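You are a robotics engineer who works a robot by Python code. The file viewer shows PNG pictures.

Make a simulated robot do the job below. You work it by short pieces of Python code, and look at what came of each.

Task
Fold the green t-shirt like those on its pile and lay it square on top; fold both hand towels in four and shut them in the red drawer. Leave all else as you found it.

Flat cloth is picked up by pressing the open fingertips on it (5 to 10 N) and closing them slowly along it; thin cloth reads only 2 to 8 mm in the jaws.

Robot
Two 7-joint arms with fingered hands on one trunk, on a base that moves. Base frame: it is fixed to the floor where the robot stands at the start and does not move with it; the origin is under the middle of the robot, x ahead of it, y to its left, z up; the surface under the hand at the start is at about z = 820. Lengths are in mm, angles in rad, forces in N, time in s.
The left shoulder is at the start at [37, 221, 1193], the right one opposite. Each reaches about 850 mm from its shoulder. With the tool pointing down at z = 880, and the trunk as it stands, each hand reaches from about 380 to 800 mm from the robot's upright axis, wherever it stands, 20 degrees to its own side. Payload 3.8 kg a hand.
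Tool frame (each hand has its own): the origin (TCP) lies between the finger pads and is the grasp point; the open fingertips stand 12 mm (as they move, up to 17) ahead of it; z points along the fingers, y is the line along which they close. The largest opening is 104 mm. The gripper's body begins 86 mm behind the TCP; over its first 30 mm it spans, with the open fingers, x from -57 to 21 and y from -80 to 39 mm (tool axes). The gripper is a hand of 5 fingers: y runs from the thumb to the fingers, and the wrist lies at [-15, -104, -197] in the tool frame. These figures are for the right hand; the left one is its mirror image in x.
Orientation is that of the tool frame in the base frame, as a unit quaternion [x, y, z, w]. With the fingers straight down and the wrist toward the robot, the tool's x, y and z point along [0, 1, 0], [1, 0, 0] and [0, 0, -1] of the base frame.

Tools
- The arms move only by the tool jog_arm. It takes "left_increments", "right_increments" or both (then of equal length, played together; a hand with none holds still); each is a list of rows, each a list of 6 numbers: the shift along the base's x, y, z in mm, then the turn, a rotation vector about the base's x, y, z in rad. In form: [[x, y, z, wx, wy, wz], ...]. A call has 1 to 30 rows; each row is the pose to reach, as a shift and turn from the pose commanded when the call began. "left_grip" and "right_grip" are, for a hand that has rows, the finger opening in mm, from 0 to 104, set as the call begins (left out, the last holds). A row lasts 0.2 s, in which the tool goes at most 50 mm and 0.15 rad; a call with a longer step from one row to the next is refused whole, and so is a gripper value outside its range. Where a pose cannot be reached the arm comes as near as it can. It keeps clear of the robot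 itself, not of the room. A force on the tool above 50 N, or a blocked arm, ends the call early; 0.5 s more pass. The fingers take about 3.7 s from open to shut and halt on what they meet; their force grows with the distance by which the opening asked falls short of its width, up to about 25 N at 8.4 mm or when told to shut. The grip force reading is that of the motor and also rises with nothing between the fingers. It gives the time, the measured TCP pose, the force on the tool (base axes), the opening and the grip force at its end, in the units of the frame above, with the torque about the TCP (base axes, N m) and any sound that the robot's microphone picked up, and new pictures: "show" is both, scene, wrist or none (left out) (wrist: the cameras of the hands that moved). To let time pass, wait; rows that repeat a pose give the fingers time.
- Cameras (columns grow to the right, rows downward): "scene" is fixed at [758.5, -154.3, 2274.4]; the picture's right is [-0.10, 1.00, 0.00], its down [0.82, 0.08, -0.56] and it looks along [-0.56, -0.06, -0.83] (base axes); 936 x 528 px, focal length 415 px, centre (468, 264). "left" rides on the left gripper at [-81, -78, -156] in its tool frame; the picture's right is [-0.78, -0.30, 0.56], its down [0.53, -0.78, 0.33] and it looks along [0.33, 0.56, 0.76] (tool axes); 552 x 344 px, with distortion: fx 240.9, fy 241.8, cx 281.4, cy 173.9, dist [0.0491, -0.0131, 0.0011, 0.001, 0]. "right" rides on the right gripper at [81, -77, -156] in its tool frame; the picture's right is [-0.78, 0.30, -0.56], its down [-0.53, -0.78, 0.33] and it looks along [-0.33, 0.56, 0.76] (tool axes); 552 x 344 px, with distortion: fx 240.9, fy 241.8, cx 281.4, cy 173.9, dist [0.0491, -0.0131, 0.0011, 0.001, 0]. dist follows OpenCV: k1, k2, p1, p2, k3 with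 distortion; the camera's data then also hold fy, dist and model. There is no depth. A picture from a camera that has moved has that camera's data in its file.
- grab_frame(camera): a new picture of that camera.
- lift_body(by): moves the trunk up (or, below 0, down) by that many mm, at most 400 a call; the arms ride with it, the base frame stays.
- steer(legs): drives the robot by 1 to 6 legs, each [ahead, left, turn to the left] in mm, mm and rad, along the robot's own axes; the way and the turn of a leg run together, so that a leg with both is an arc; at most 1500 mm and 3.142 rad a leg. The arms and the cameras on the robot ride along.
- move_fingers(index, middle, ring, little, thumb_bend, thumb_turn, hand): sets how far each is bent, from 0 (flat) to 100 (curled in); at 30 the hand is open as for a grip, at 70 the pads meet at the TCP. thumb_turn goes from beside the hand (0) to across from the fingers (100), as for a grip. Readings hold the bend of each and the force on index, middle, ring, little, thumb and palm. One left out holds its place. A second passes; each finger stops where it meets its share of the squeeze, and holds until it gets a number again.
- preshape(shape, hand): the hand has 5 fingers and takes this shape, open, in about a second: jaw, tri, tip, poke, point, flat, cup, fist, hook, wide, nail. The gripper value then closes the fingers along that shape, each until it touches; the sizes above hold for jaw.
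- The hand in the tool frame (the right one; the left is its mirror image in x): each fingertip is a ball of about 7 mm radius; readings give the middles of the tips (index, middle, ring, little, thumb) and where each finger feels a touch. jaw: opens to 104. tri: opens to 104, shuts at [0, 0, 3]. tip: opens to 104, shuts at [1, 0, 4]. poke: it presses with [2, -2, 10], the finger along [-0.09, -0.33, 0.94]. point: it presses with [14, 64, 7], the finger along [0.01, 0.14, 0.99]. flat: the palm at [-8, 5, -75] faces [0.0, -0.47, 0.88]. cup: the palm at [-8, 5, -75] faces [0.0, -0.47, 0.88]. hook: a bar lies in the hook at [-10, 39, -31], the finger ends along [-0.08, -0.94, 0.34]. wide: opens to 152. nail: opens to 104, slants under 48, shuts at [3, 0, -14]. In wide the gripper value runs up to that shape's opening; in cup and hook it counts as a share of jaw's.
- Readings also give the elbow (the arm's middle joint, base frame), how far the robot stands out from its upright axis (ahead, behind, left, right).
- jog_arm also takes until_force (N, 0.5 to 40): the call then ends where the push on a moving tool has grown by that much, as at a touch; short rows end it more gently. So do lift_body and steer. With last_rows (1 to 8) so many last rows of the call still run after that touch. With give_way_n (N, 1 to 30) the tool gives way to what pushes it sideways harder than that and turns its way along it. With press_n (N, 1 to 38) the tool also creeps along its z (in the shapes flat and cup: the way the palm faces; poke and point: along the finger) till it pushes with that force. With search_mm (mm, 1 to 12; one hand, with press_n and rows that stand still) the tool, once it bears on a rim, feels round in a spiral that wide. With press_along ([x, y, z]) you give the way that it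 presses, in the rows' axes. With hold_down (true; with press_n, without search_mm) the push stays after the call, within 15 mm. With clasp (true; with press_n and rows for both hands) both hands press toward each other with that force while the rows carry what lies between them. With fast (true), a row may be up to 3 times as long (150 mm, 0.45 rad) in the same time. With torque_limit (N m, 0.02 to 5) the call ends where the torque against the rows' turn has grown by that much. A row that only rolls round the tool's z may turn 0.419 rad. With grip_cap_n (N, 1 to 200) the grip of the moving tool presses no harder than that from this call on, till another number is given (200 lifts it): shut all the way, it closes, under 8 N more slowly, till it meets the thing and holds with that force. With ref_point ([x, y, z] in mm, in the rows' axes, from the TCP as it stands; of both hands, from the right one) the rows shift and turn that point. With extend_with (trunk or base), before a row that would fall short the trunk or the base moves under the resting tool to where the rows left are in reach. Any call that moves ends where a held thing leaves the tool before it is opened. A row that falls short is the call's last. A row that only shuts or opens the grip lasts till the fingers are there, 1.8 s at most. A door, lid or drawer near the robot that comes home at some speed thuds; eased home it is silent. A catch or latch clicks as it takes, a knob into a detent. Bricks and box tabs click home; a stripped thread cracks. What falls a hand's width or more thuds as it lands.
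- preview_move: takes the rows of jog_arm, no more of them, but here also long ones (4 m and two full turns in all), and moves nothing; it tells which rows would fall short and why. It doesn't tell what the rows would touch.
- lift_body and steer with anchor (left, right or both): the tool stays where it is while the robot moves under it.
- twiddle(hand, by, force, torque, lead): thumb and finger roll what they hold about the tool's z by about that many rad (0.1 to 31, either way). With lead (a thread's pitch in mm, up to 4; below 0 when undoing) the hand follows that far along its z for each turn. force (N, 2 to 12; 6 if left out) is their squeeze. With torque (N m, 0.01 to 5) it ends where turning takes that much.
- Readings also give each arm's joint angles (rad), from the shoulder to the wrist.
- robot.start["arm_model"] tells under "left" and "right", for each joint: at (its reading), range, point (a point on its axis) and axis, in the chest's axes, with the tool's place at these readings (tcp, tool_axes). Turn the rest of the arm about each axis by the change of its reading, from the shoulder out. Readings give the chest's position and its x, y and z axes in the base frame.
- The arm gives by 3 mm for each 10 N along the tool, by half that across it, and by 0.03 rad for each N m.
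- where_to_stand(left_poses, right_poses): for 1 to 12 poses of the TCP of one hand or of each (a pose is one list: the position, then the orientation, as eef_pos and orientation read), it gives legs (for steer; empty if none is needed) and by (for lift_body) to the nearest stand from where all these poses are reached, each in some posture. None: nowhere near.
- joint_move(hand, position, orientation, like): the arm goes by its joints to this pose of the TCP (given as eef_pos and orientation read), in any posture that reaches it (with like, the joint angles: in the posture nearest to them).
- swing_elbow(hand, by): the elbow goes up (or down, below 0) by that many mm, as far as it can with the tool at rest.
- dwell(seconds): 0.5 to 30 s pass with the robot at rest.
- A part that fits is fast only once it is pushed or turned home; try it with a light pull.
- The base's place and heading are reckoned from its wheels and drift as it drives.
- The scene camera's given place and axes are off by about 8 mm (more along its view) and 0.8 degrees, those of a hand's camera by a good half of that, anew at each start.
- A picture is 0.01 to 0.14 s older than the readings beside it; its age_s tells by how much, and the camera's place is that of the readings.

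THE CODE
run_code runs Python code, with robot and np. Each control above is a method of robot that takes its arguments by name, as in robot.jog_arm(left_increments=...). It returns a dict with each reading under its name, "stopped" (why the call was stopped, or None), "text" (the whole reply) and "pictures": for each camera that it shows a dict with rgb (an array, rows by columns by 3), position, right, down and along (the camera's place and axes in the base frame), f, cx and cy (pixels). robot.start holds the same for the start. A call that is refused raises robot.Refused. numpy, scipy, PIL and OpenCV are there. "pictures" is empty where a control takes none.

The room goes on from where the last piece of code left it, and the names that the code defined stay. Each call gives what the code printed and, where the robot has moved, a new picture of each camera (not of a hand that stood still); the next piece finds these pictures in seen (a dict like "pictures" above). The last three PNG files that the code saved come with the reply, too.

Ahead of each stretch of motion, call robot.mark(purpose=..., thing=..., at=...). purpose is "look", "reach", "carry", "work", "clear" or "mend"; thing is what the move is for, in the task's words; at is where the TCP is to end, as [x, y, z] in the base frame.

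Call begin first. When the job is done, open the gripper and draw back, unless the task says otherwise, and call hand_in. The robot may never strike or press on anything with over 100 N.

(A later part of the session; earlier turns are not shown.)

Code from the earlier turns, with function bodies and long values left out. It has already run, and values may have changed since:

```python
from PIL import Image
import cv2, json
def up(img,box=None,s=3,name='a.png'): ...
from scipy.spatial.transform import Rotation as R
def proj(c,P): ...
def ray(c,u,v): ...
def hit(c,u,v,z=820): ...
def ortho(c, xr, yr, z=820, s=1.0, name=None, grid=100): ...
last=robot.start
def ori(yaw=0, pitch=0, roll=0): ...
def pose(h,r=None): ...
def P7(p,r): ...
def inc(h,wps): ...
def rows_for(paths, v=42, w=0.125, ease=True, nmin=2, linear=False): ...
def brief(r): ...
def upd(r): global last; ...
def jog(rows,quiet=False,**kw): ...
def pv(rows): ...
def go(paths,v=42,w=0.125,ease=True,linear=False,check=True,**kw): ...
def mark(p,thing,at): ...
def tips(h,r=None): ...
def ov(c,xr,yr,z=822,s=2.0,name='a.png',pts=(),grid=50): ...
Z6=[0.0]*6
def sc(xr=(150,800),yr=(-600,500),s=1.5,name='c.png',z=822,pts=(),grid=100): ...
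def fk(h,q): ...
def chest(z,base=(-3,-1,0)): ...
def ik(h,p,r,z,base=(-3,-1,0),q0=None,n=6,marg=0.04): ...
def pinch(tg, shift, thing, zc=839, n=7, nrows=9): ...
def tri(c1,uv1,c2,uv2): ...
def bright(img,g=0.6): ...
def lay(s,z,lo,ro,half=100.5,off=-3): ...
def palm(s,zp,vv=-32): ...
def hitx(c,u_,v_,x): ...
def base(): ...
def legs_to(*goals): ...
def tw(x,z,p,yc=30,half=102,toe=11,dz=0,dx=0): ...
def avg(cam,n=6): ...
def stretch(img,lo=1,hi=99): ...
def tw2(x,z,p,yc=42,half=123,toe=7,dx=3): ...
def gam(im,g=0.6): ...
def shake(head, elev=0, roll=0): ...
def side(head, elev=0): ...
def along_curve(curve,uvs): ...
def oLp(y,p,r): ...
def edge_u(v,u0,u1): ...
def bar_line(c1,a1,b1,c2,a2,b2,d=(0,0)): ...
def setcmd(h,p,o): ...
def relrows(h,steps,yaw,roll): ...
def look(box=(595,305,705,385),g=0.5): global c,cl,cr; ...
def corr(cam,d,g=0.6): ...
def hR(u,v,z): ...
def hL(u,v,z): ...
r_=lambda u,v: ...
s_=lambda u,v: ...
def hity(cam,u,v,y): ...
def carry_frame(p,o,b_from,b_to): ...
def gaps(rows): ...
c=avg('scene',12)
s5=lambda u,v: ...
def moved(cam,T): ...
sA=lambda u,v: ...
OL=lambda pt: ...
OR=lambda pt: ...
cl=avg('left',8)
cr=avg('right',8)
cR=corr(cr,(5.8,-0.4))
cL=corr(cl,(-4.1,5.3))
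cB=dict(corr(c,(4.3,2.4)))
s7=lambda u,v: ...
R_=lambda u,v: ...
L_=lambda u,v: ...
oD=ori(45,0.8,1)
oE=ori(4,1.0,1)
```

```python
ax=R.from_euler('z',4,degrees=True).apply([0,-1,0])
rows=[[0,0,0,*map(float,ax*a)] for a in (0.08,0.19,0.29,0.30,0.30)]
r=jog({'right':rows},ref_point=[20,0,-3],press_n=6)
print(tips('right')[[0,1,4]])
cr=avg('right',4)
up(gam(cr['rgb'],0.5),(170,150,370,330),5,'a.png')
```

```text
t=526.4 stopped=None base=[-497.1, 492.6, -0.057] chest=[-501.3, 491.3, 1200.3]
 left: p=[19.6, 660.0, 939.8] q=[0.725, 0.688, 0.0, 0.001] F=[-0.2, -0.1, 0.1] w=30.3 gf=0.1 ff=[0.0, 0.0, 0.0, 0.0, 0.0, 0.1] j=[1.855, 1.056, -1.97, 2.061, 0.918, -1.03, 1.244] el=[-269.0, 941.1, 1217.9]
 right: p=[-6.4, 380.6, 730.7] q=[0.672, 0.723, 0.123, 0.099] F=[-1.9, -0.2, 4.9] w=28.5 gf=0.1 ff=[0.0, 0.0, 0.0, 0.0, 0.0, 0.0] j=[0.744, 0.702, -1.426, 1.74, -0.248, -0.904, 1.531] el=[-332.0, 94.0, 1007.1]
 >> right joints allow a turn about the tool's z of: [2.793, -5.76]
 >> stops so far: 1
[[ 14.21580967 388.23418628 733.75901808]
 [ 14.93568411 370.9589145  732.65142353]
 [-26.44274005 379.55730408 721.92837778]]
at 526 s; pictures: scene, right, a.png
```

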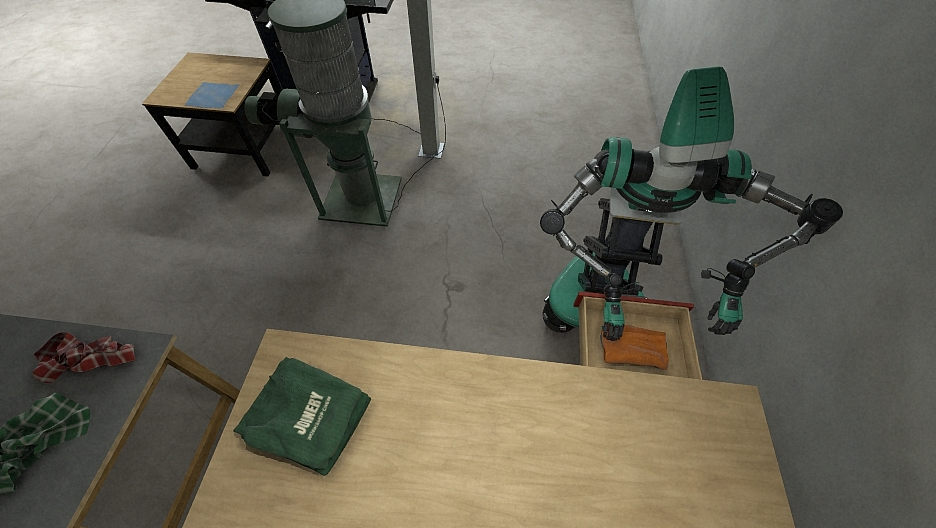

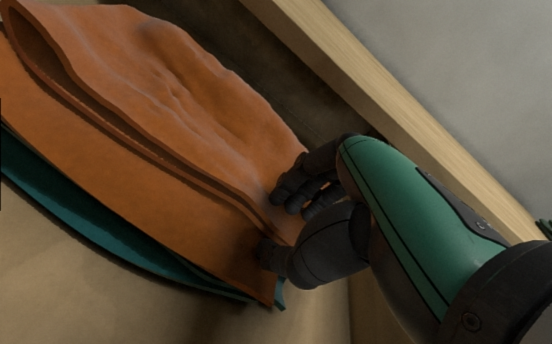

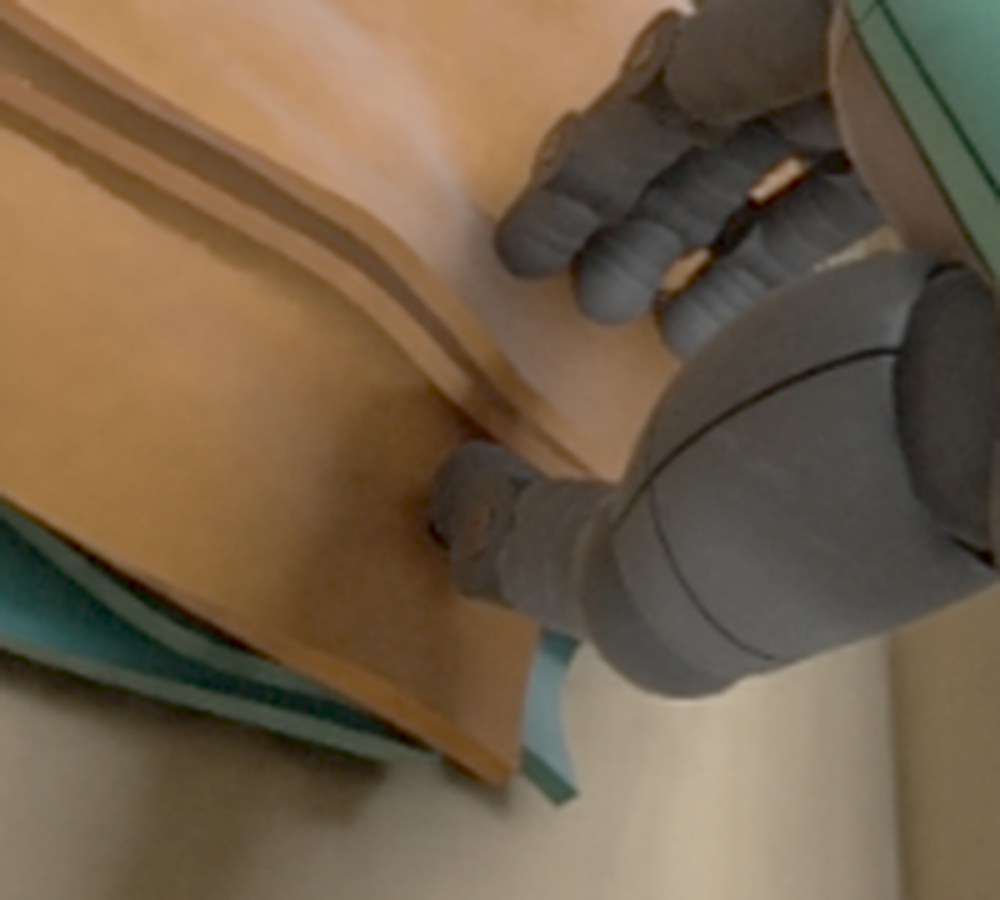

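```python
r=jog({'right':[Z6]*9},press_n=5,right_grip=0)
print(tips('right')[[0,1,4]])
cr=avg('right',4)
up(gam(cr['rgb'],0.5),(150,130,370,330),5,'a.png')
```

```text
t=530.1 stopped=None base=[-497.0, 492.6, -0.057] chest=[-501.0, 491.3, 1200.3]
 left: p=[19.6, 660.1, 939.5] q=[0.725, 0.688, 0.0, 0.001] F=[-0.2, -0.1, 0.1] w=30.3 gf=0.1 ff=[0.0, 0.0, 0.0, 0.0, 0.1, 0.1] j=[1.855, 1.058, -1.97, 2.063, 0.918, -1.03, 1.244] el=[-269.0, 941.1, 1217.9]
 right: p=[-5.2, 380.3, 732.9] q=[0.672, 0.723, 0.124, 0.101] F=[1.4, -0.5, 5.7] w=0.0 gf=25.3 ff=[0.0, 0.0, 0.0, 0.0, 0.0, 0.0] j=[0.744, 0.703, -1.424, 1.744, -0.251, -0.904, 1.531] el=[-331.9, 93.0, 1007.9]
 >> right joints allow a turn about the tool's z of: [2.793, -5.76]
 >> stops so far: 1
[[  2.88655692 386.48659753 730.47438498]
 [  3.83301183 370.81383552 730.27752393]
 [-13.41148686 379.36608027 728.25357369]]
at 530 s; pictures: scene, right, a.png
```

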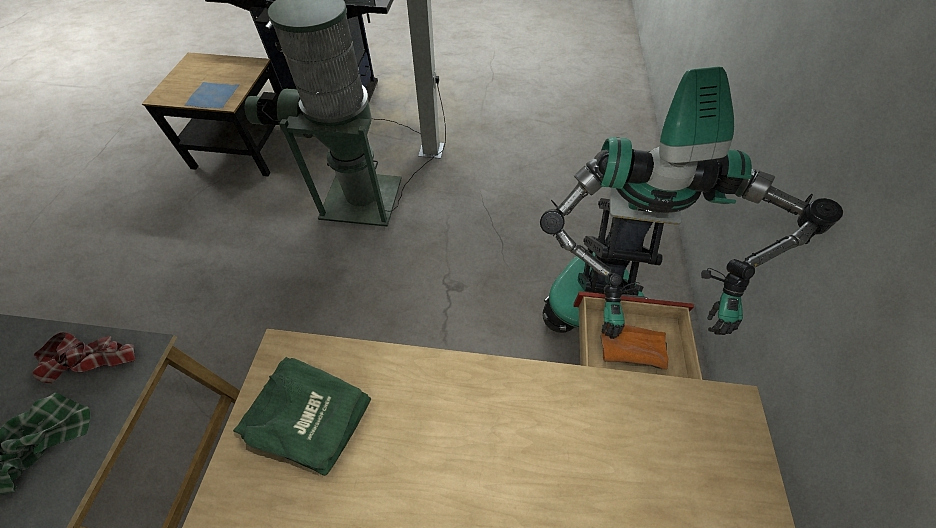

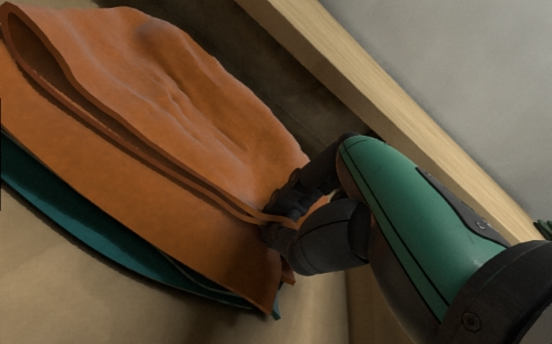

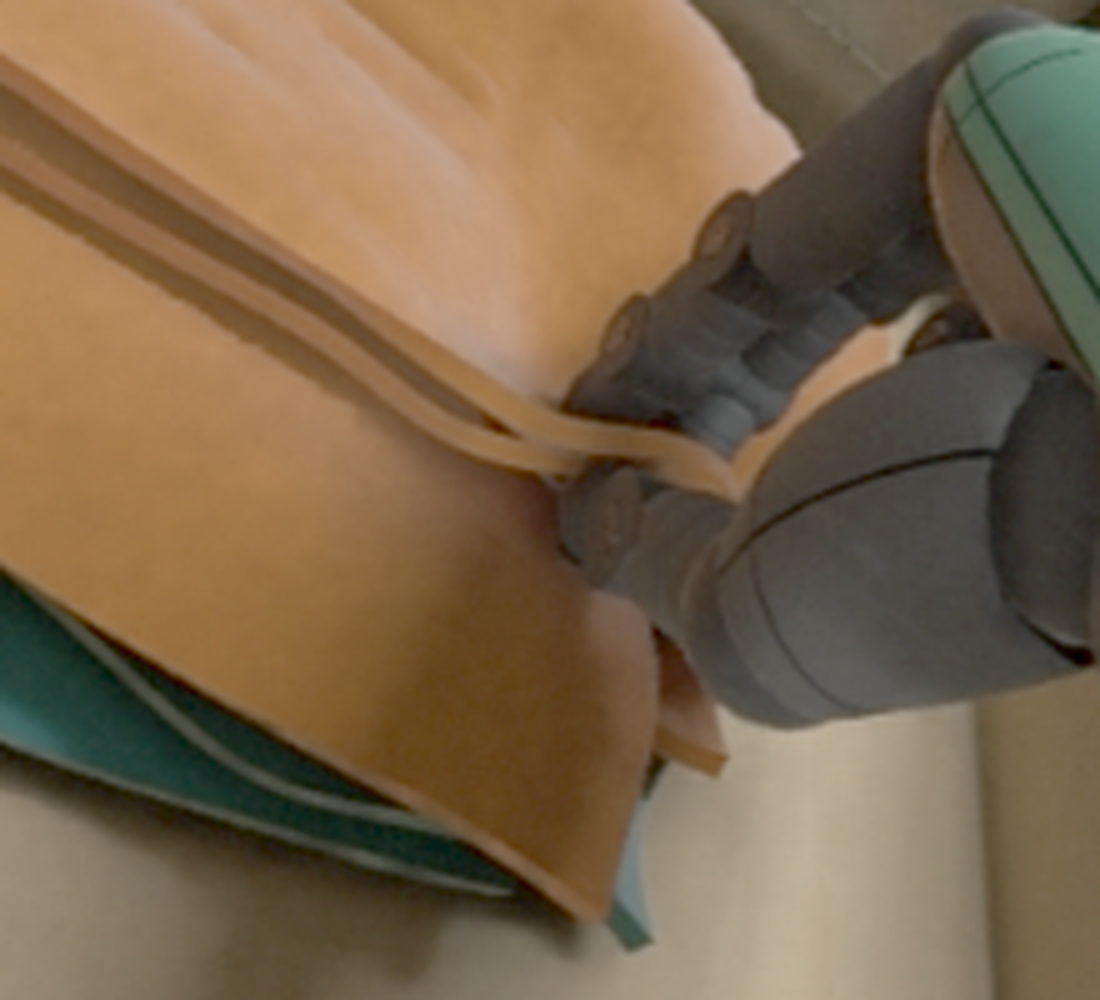

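```python
mark('mend','orange hand towel',(-31,382,750))
r=go({'right':[((-8,380,752),ori(4,15,1)),((-31,382,753),ori(4,9,1))]},v=7,w=0.05)
print(tips('right')[[0,1,4]])
look((575,285,725,395),0.6)
up(gam(cr['rgb'],0.5),(110,100,370,340),4,'c.png')
```

```text
t=532.0 stopped=None base=[-497.0, 492.6, -0.057] chest=[-500.6, 491.2, 1200.2]
 left: p=[19.9, 659.8, 939.6] q=[0.725, 0.688, 0.0, 0.001] F=[-0.3, -0.2, 0.1] w=30.3 gf=0.1 ff=[0.1, 0.1, 0.0, 0.0, 0.0, 0.0] j=[1.855, 1.058, -1.97, 2.063, 0.918, -1.03, 1.244] el=[-269.0, 941.1, 1217.9]
 right: p=[-31.3, 382.1, 750.0] q=[0.679, 0.73, 0.06, 0.049] F=[0.4, 0.2, 0.6] w=0.0 gf=24.9 ff=[0.1, 0.0, 0.1, 0.0, 0.0, 0.1] j=[0.806, 0.74, -1.417, 1.861, 0.04, -1.019, 1.356] el=[-326.0, 84.0, 1022.1]
 >> right joints allow a turn about the tool's z of: [1.745, -1.047]
 >> stops so far: 1
[[-23.72257531 387.30230433 746.52744119]
 [-23.39987119 371.99299119 745.64381614]
 [-40.16063272 381.08181935 746.78402487]]
at 532 s; pictures: scene, right, a.png, b.png, c.png
```

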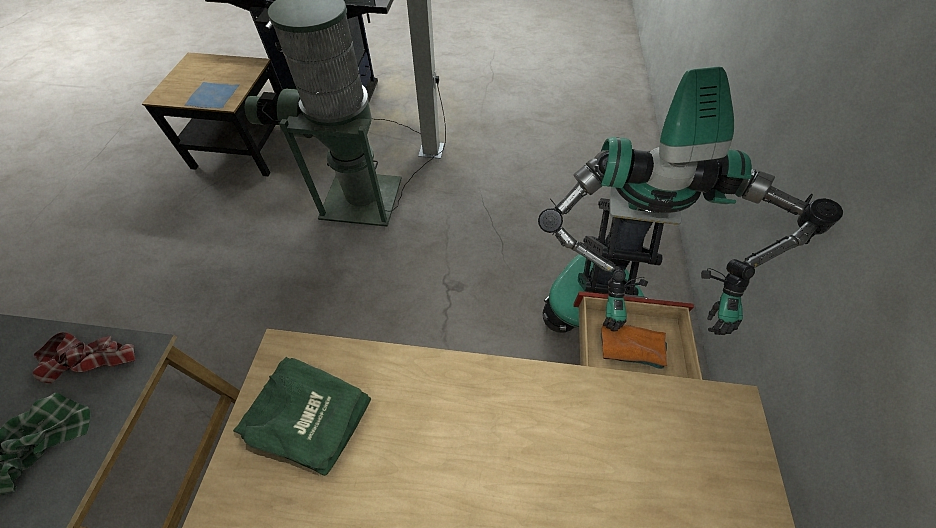

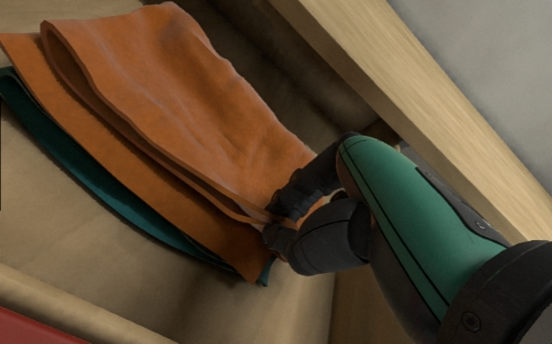

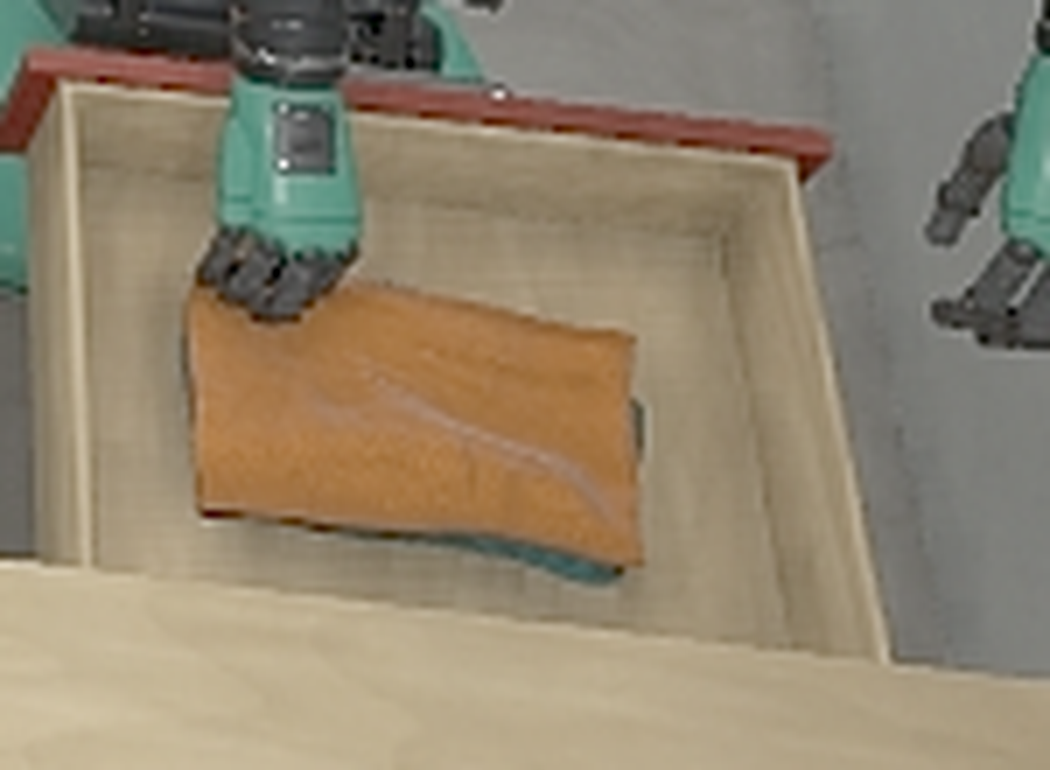

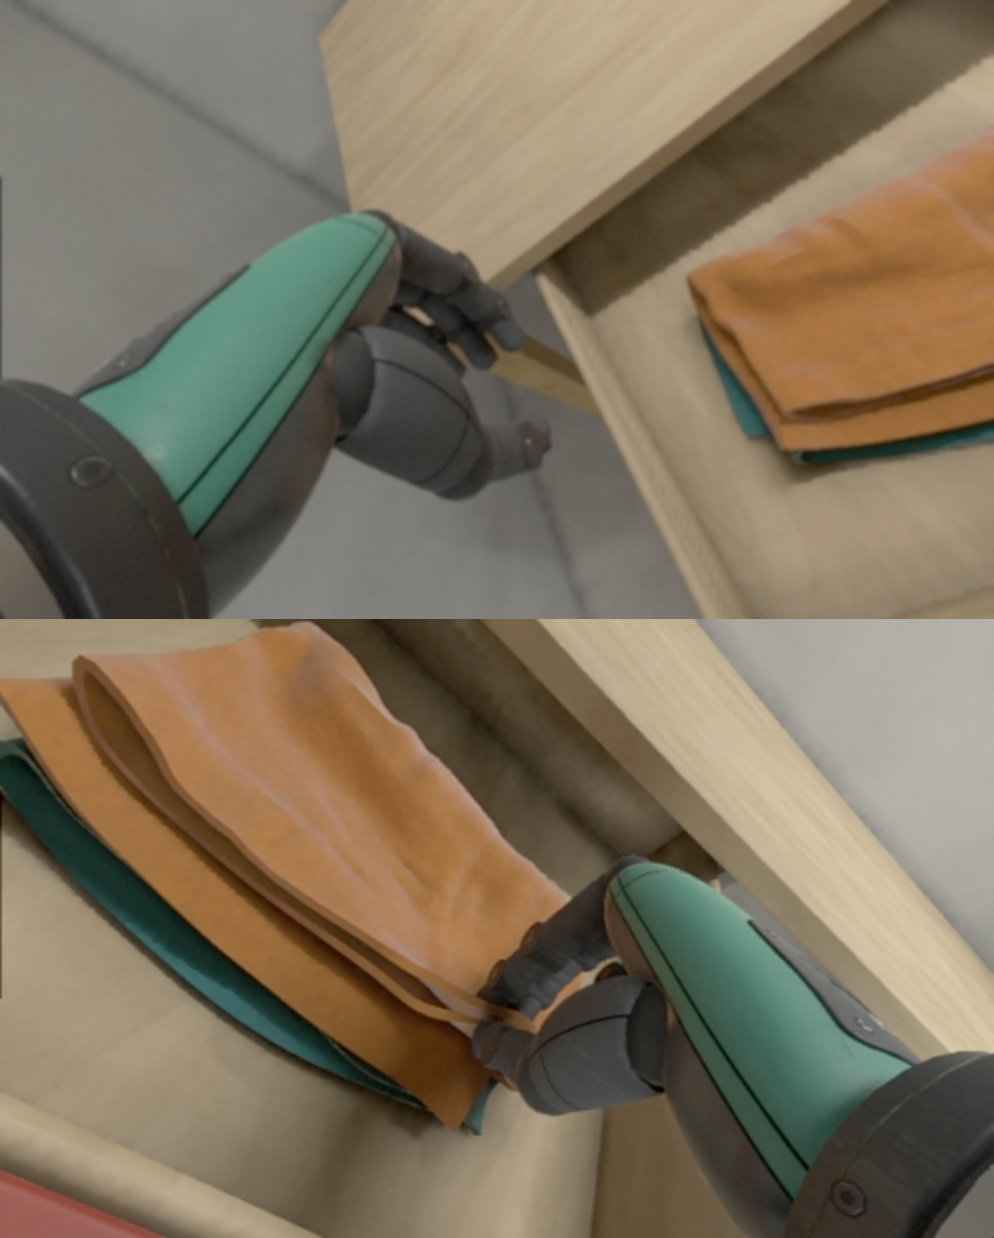

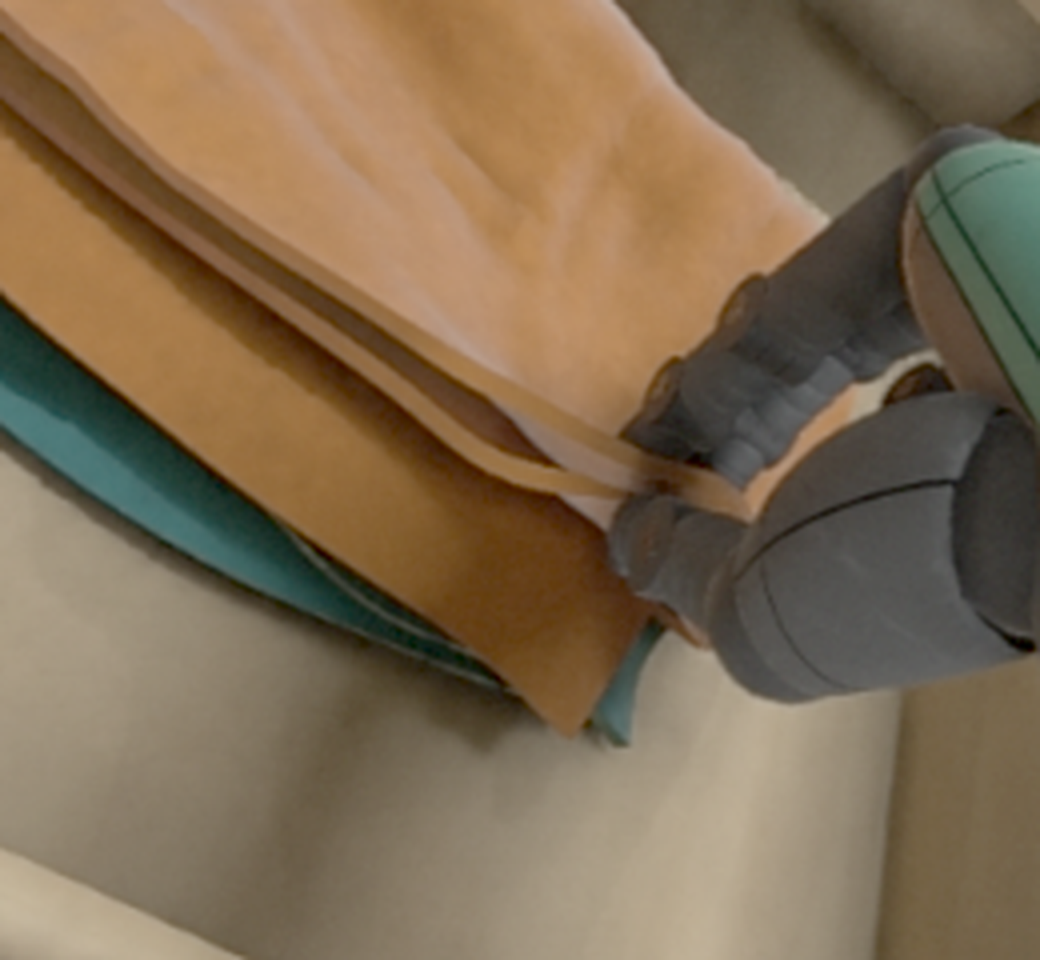

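```python
mark('clear','orange hand towel',(-85,430,870))
p,_=pose('right')
wp=[(p+[0,0,-2],ori(4,9,1)),(p+[-1,0,-3],ori(4,9,1)),(p+[-2,0,-2],ori(4,9,1)),(p+[-3,0,4],ori(4,9,1)),(p+[-4,1,20],ori(4,10,1)),(p+[-7,5,50],ori(3,12,1)),(p+[-17,16,82],ori(2,15,0)),(p+[-35,32,106],ori(0,18,0)),(p+[-50,44,117],ori(-1,20,0)),(p+[-54,48,120],ori(-1,20,0))]
rows={'right':inc('right',wp)}; pv(rows)
r=jog(rows,right_grip=32)
look((575,285,725,395),0.6)
ov(corr(c,(4.3,2.4),0.8),(-140,190),(270,660),735,2.6,'a.png')
up(gam(cr['rgb'],0.6),(30,90,330,320),4,'c.png')
```

```text
10 rows: every row is in reach
t=534.4 stopped=None base=[-497.0, 492.6, -0.057] chest=[-500.6, 491.2, 1200.5]
 left: p=[19.9, 659.7, 939.4] q=[0.725, 0.688, -0.001, 0.001] F=[-0.2, -0.2, 0.3] w=30.3 gf=0.1 ff=[0.0, 0.1, 0.1, 0.0, 0.1, 0.0] j=[1.854, 1.056, -1.97, 2.061, 0.916, -1.028, 1.244] el=[-269.0, 941.1, 1217.9]
 right: p=[-85.9, 429.4, 870.3] q=[0.702, 0.691, 0.122, 0.124] F=[0.0, 0.1, 0.5] w=32.2 gf=0.0 ff=[0.0, 0.0, 0.0, 0.1, 0.1, 0.0] j=[0.813, 0.695, -1.431, 2.258, -0.178, -1.506, 1.445] el=[-319.2, 95.0, 1018.1]
 >> right joints allow a turn about the tool's z of: [1.396, -5.061]
 >> stops so far: 1
at 534 s; pictures: scene, right, b.png, a.png, c.png
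```

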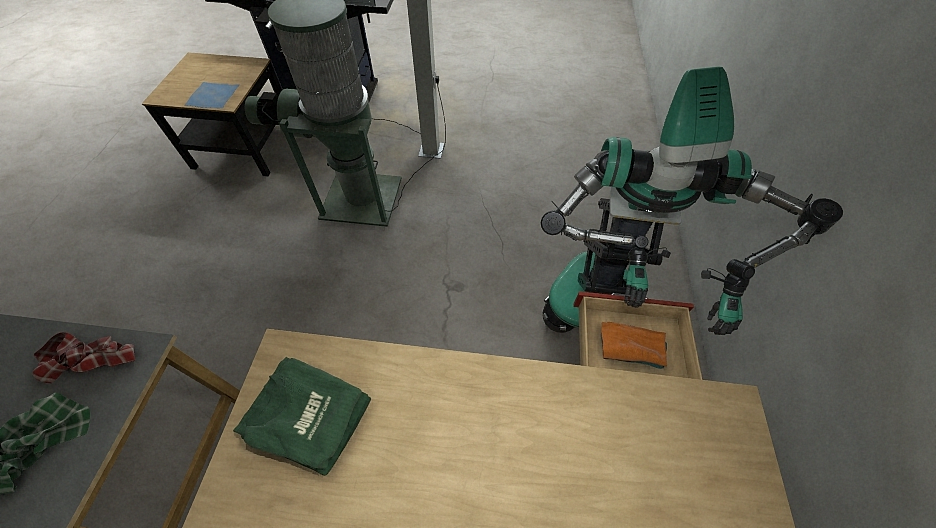

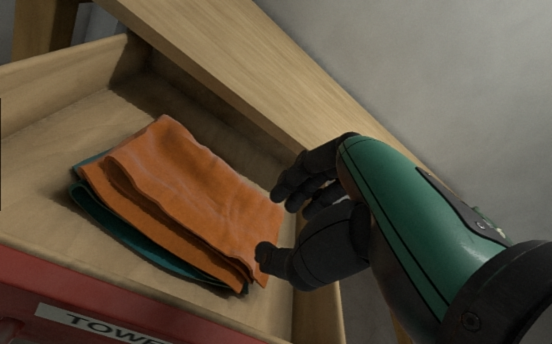

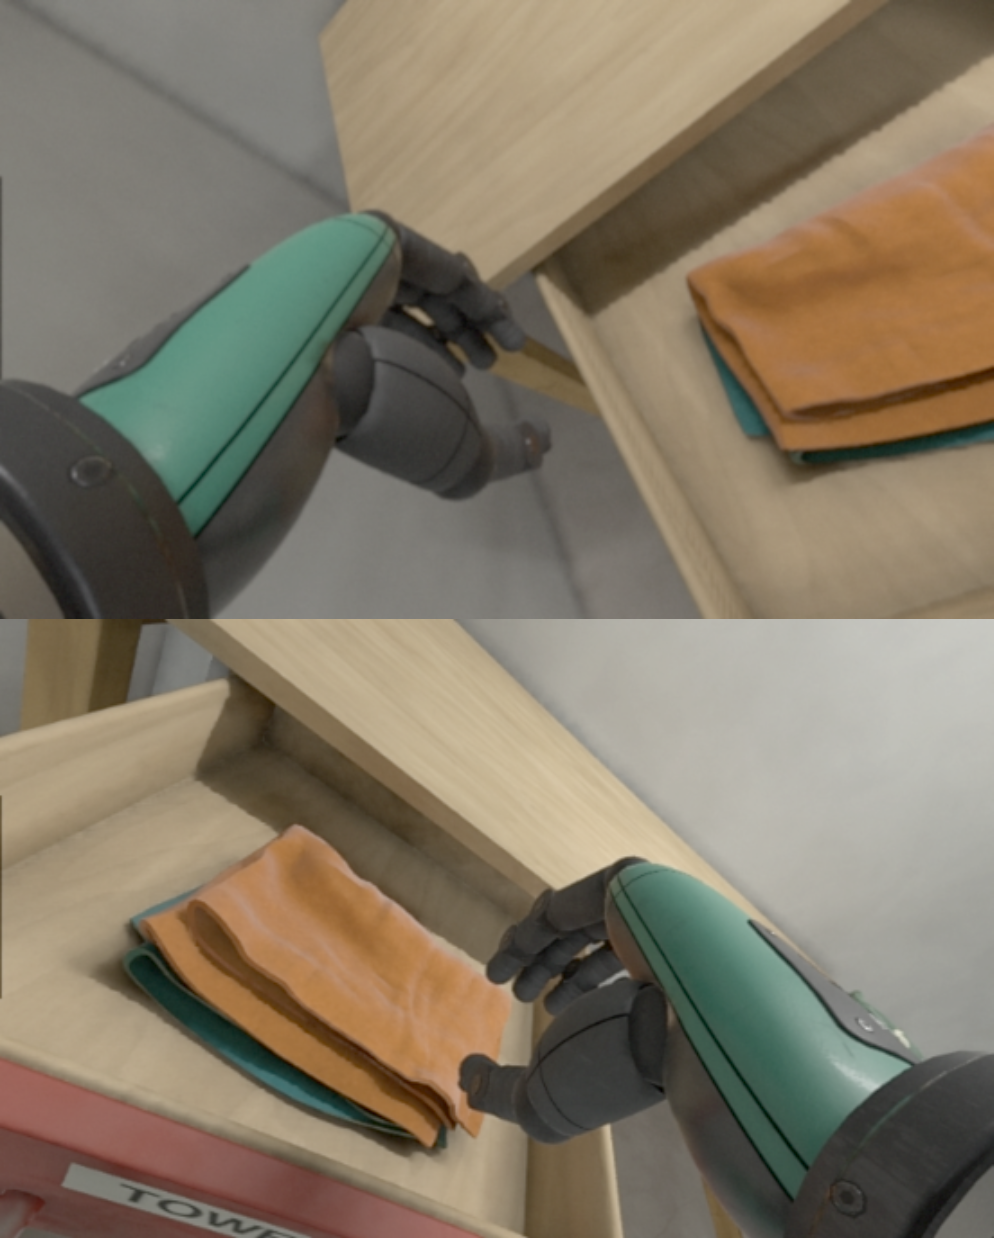

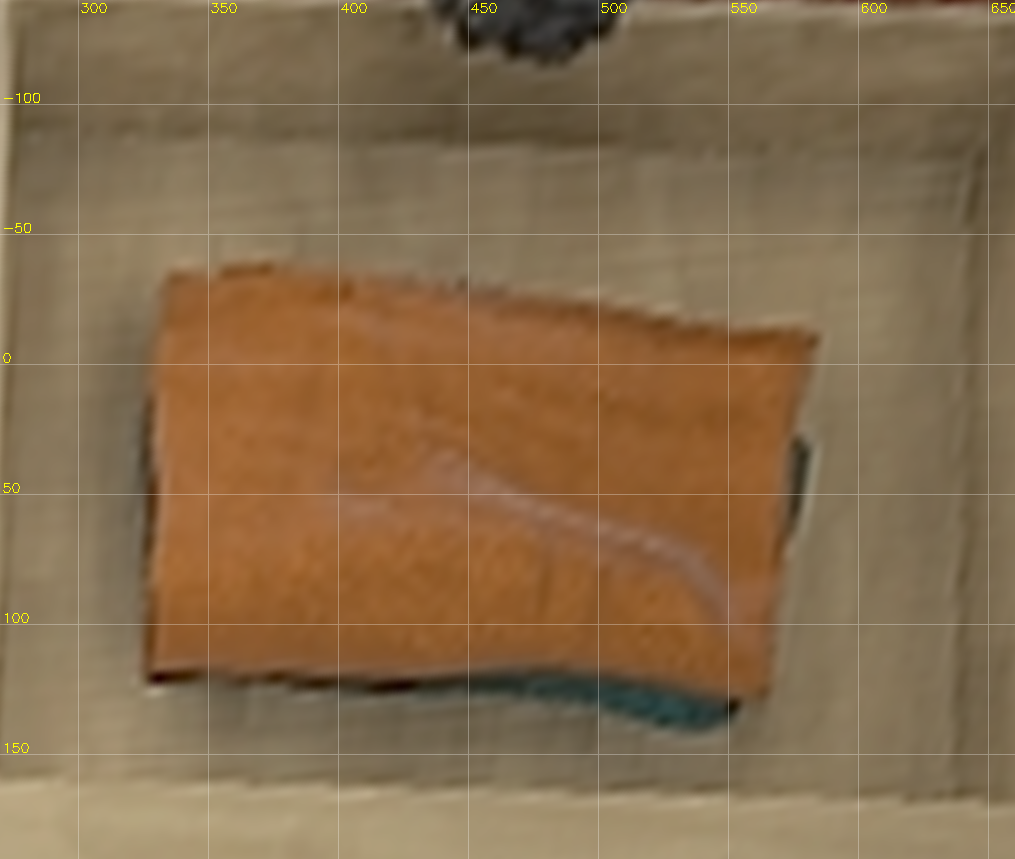

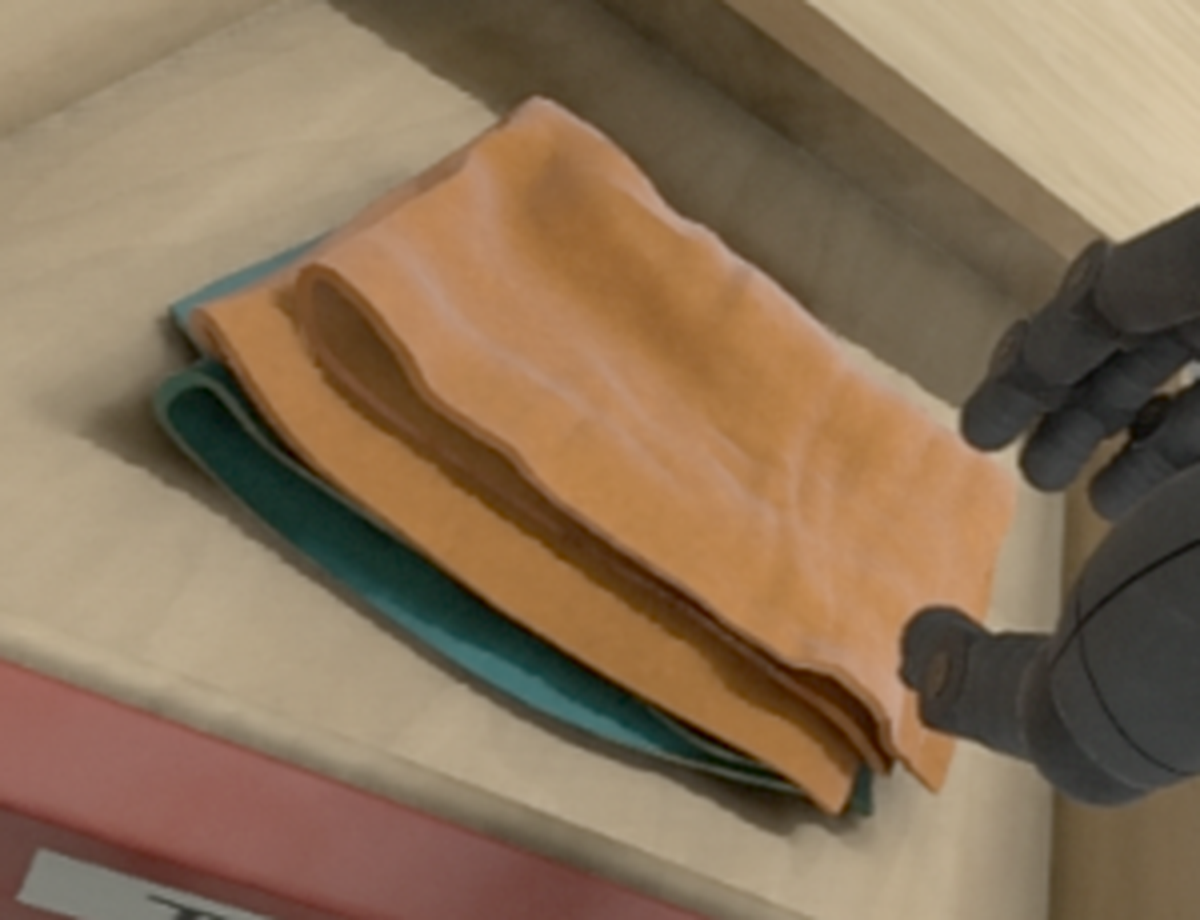

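```python
cR=corr(cr,(5.8,-0.4)); cL=corr(cl,(-4.1,5.3))
print('fold corner',tri(cR,R_(295,826),cL,L_(691,276)),'tube top',tri(cR,R_(197,901),cL,L_(788,413)))
cB=dict(corr(c,(4.3,2.4))); cB['position']=np.array(c['position'])-[15,-2,0]
for z in (740,755,770): print(z,hit(cR,*R_(295,826),z).round(),hit(cR,*R_(380,890),z).round(),hit(cL,*L_(691,276),z).round())
mark('reach','red drawer',(-197,455,716))
r=upd(robot.steer(legs=legs_to((-612,505,-0.03)))); brief(r)
cr=avg('right',4)
Image.fromarray(cv2.resize(gam(cr['rgb'],0.6),None,fx=2.0,fy=2.0,interpolation=cv2.INTER_CUBIC).astype(np.uint8)).save('a.png')
c=avg('scene',6); up(gam(c['rgb'],0.6),(560,240,720,360),7,'b.png')
```

```text
fold corner (array([115., 565., 747.]), 5.6) tube top (array([ -8., 573., 752.]), 5.6)
740 [125. 564. 740.] [114. 478. 740.] [117. 568. 740.]
755 [105. 561. 755.] [ 94. 480. 755.] [109. 568. 755.]
770 [ 85. 558. 770.] [ 75. 482. 770.] [102. 569. 770.]
t=536.3 stopped=None base=[-612.2, 504.8, -0.019] chest=[-617.3, 503.4, 1200.6]
 left: p=[-102.4, 687.3, 939.0] q=[0.716, 0.698, -0.001, 0.001] F=[-0.3, -0.1, 0.3] w=30.3 gf=0.0 ff=[0.0, 0.0, 0.0, 0.0, 0.0, 0.0] j=[1.855, 1.056, -1.97, 2.061, 0.916, -1.028, 1.244] el=[-400.0, 959.9, 1218.0]
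 right: p=[-201.3, 453.9, 869.9] q=[0.692, 0.701, 0.124, 0.121] F=[0.1, 0.0, 0.7] w=32.2 gf=0.1 ff=[0.0, 0.1, 0.0, 0.0, 0.0, 0.0] j=[0.813, 0.695, -1.429, 2.258, -0.176, -1.504, 1.445] el=[-424.9, 112.0, 1018.1]
 >> stops so far: 1
at 536 s; pictures: scene, right, left, a.png, b.png
```

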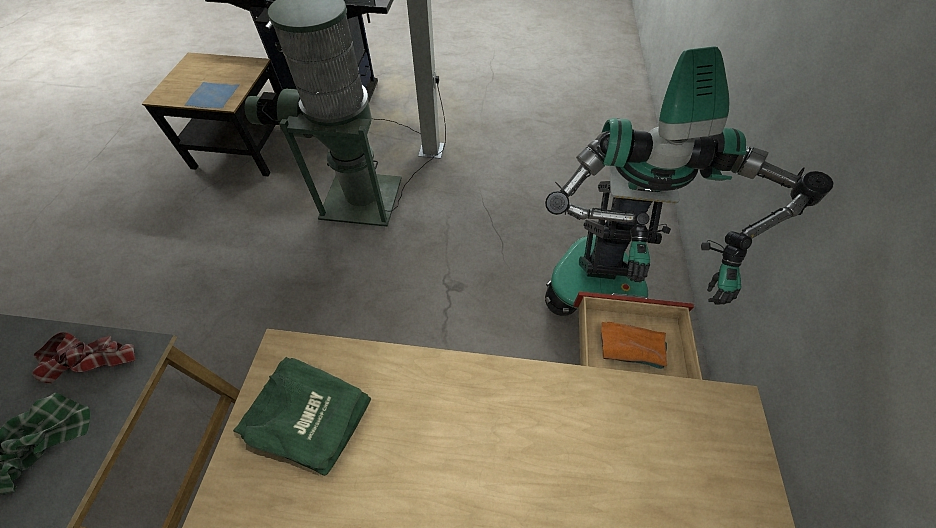

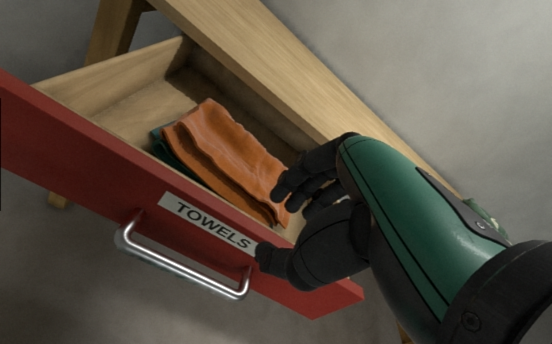

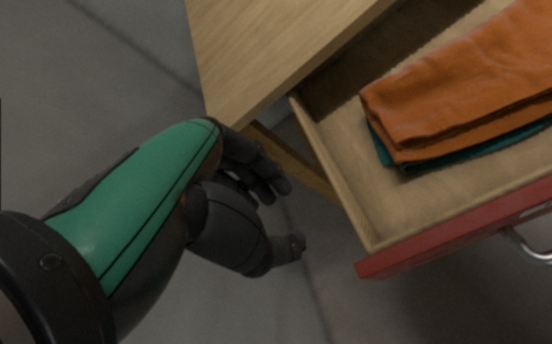

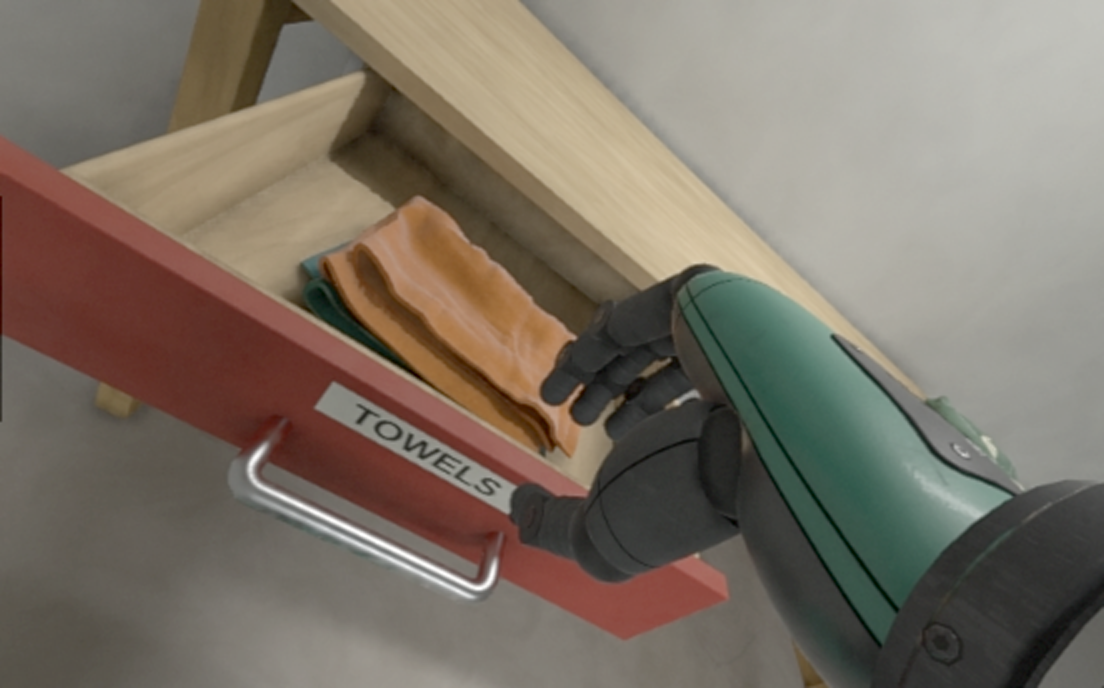

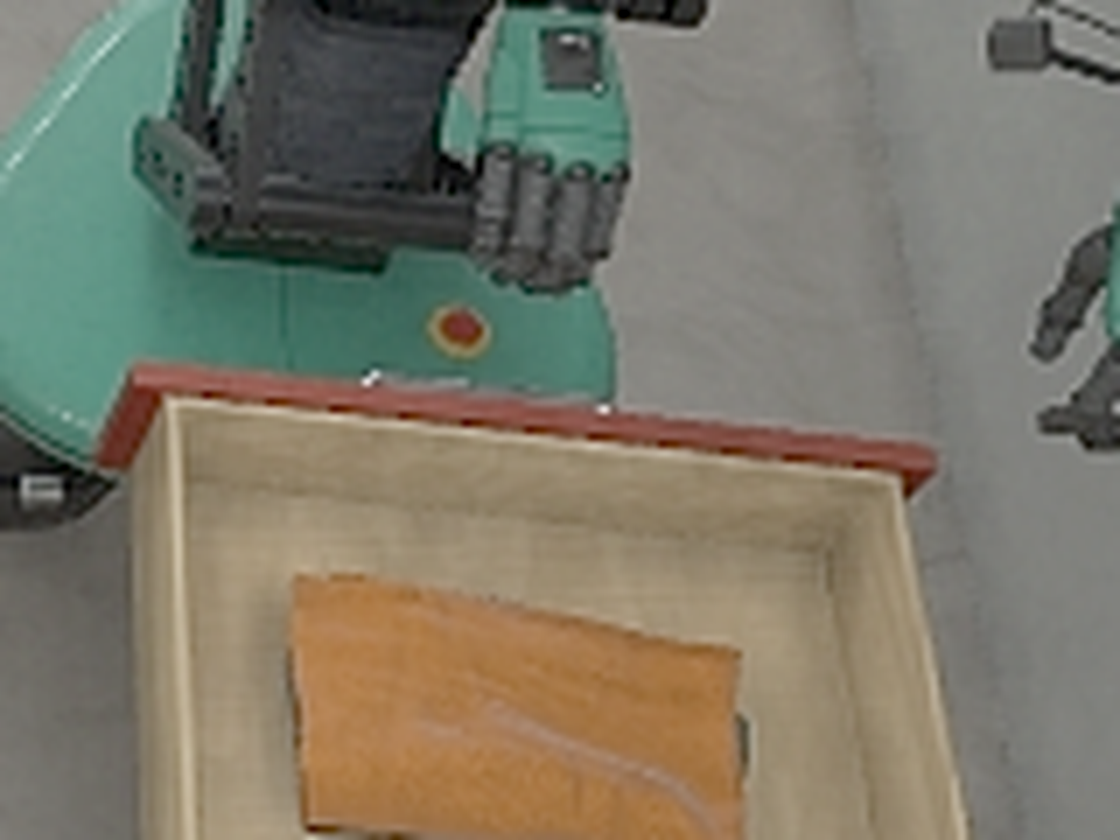

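```python
cl=avg('left',4)
cR=corr(cr,(5.8,-0.4)); cL=corr(cl,(-4.1,5.3))
q2=lambda u,v:((u+0.5)/2-0.5,(v+0.5)/2-0.5)
for z in (715,722,730): print(z,hit(cR,*q2(262,497),z).round(),hit(cR,*q2(360,540),z).round(),hit(cR,*q2(462,585),z).round(),'posts',hit(cR,*q2(282,424),z).round(),hit(cR,*q2(498,537),z).round())
print('left post',tri(cR,q2(282,424),cL,(505,232)),'corner',tri(cR,q2(245,485),cL,(536,258)))
print('panel top front',hit(cR,*q2(100,228),785).round(),hit(cR,*q2(460,443),785).round())
up(gam(cl['rgb'],0.6),(420,170,552,300),6,'a.png')
```

```text
715 [-187.  527.  715.] [-186.  470.  715.] [-185.  402.  715.] posts [-144.  540.  715.] [-145.  384.  715.]
722 [-190.  527.  722.] [-190.  472.  722.] [-189.  405.  722.] posts [-148.  540.  722.] [-150.  387.  722.]
730 [-194.  527.  730.] [-194.  474.  730.] [-193.  409.  730.] posts [-154.  540.  730.] [-155.  392.  730.]
left post (array([-154.,  544.,  728.]), 8.6) corner (array([-185.,  539.,  715.]), 4.7)
panel top front [-145.  645.  785.] [-151.  457.  785.]
at 536 s; pictures: a.png
```

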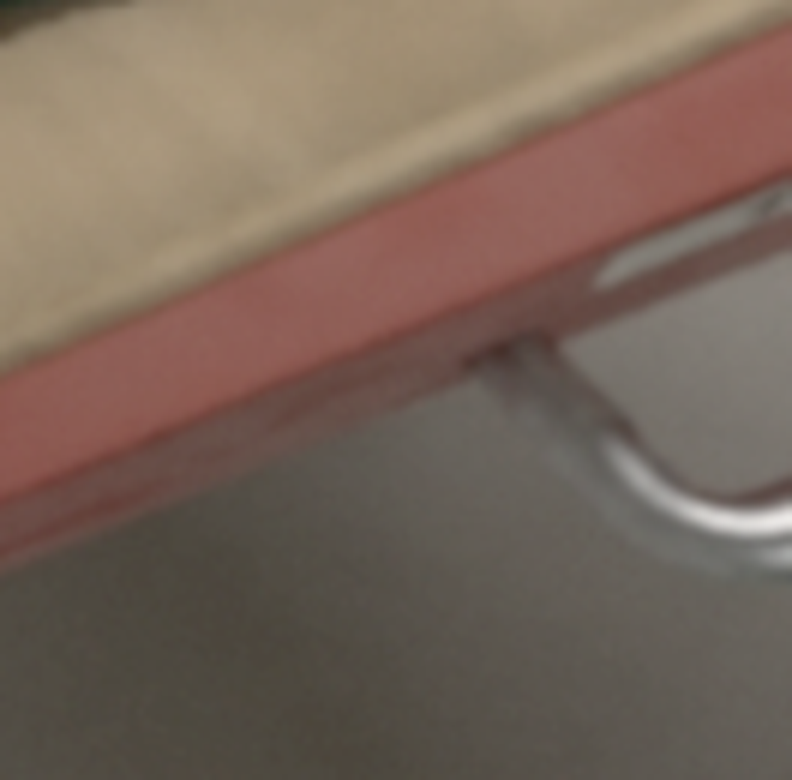

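```python
oH2=ori(-1.5,33,0)
mark('reach','red drawer',(-185,470,716))
r=go({'right':[((-220,466,778),oH2),((-185,470,716),oH2)]},v=24)
cr=avg('right',3); Image.fromarray(cv2.resize(gam(cr['rgb'],0.6),None,fx=2.0,fy=2.0,interpolation=cv2.INTER_CUBIC).astype(np.uint8)).save('a.png')
if not r['stopped'] and np.linalg.norm(last['right_ft_force'])<5:
    r=jog({'right':[Z6]*5},right_grip=4)
```

```text
t=538.5 stopped=None base=[-612.2, 504.8, -0.019] chest=[-618.7, 503.3, 1200.5]
 left: p=[-103.5, 687.5, 940.0] q=[0.716, 0.698, 0.0, 0.001] F=[-0.2, -0.1, 0.3] w=30.3 gf=0.0 ff=[0.1, 0.0, 0.1, 0.0, 0.0, 0.1] j=[1.855, 1.056, -1.97, 2.061, 0.916, -1.03, 1.244] el=[-400.0, 959.9, 1218.0]
 right: p=[-186.8, 470.2, 716.3] q=[0.686, 0.669, 0.198, 0.207] F=[-2.1, 0.4, 1.1] w=31.8 gf=0.0 ff=[0.1, 2.0, 0.0, 0.0, 0.0, 0.1] j=[0.635, 0.478, -1.639, 1.67, -0.74, -1.326, 1.866] el=[-448.1, 169.2, 963.0]
 >> right joints allow a turn about the tool's z of: [2.094, -2.094]
 >> stops so far: 1
t=541.4 stopped=None base=[-612.1, 504.7, -0.021] chest=[-617.5, 503.5, 1200.5]
 left: p=[-102.5, 687.1, 939.2] q=[0.716, 0.698, -0.001, 0.001] F=[-0.2, -0.2, 0.3] w=30.3 gf=0.0 ff=[0.0, 0.0, 0.1, 0.0, 0.1, 0.0] j=[1.855, 1.056, -1.97, 2.061, 0.916, -1.03, 1.244] el=[-400.0, 959.9, 1218.0]
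 right: p=[-185.6, 470.4, 715.9] q=[0.685, 0.67, 0.198, 0.207] F=[2.4, -1.0, 0.0] w=4.4 gf=1.5 ff=[0.0, 0.1, 2.2, 1.0, 1.0, 0.1] j=[0.635, 0.478, -1.637, 1.67, -0.737, -1.323, 1.862] el=[-448.1, 169.2, 963.0]
 >> right joints allow a turn about the tool's z of: [2.094, -2.094]
 >> stops so far: 1
at 541 s; pictures: scene, right, a.png
```

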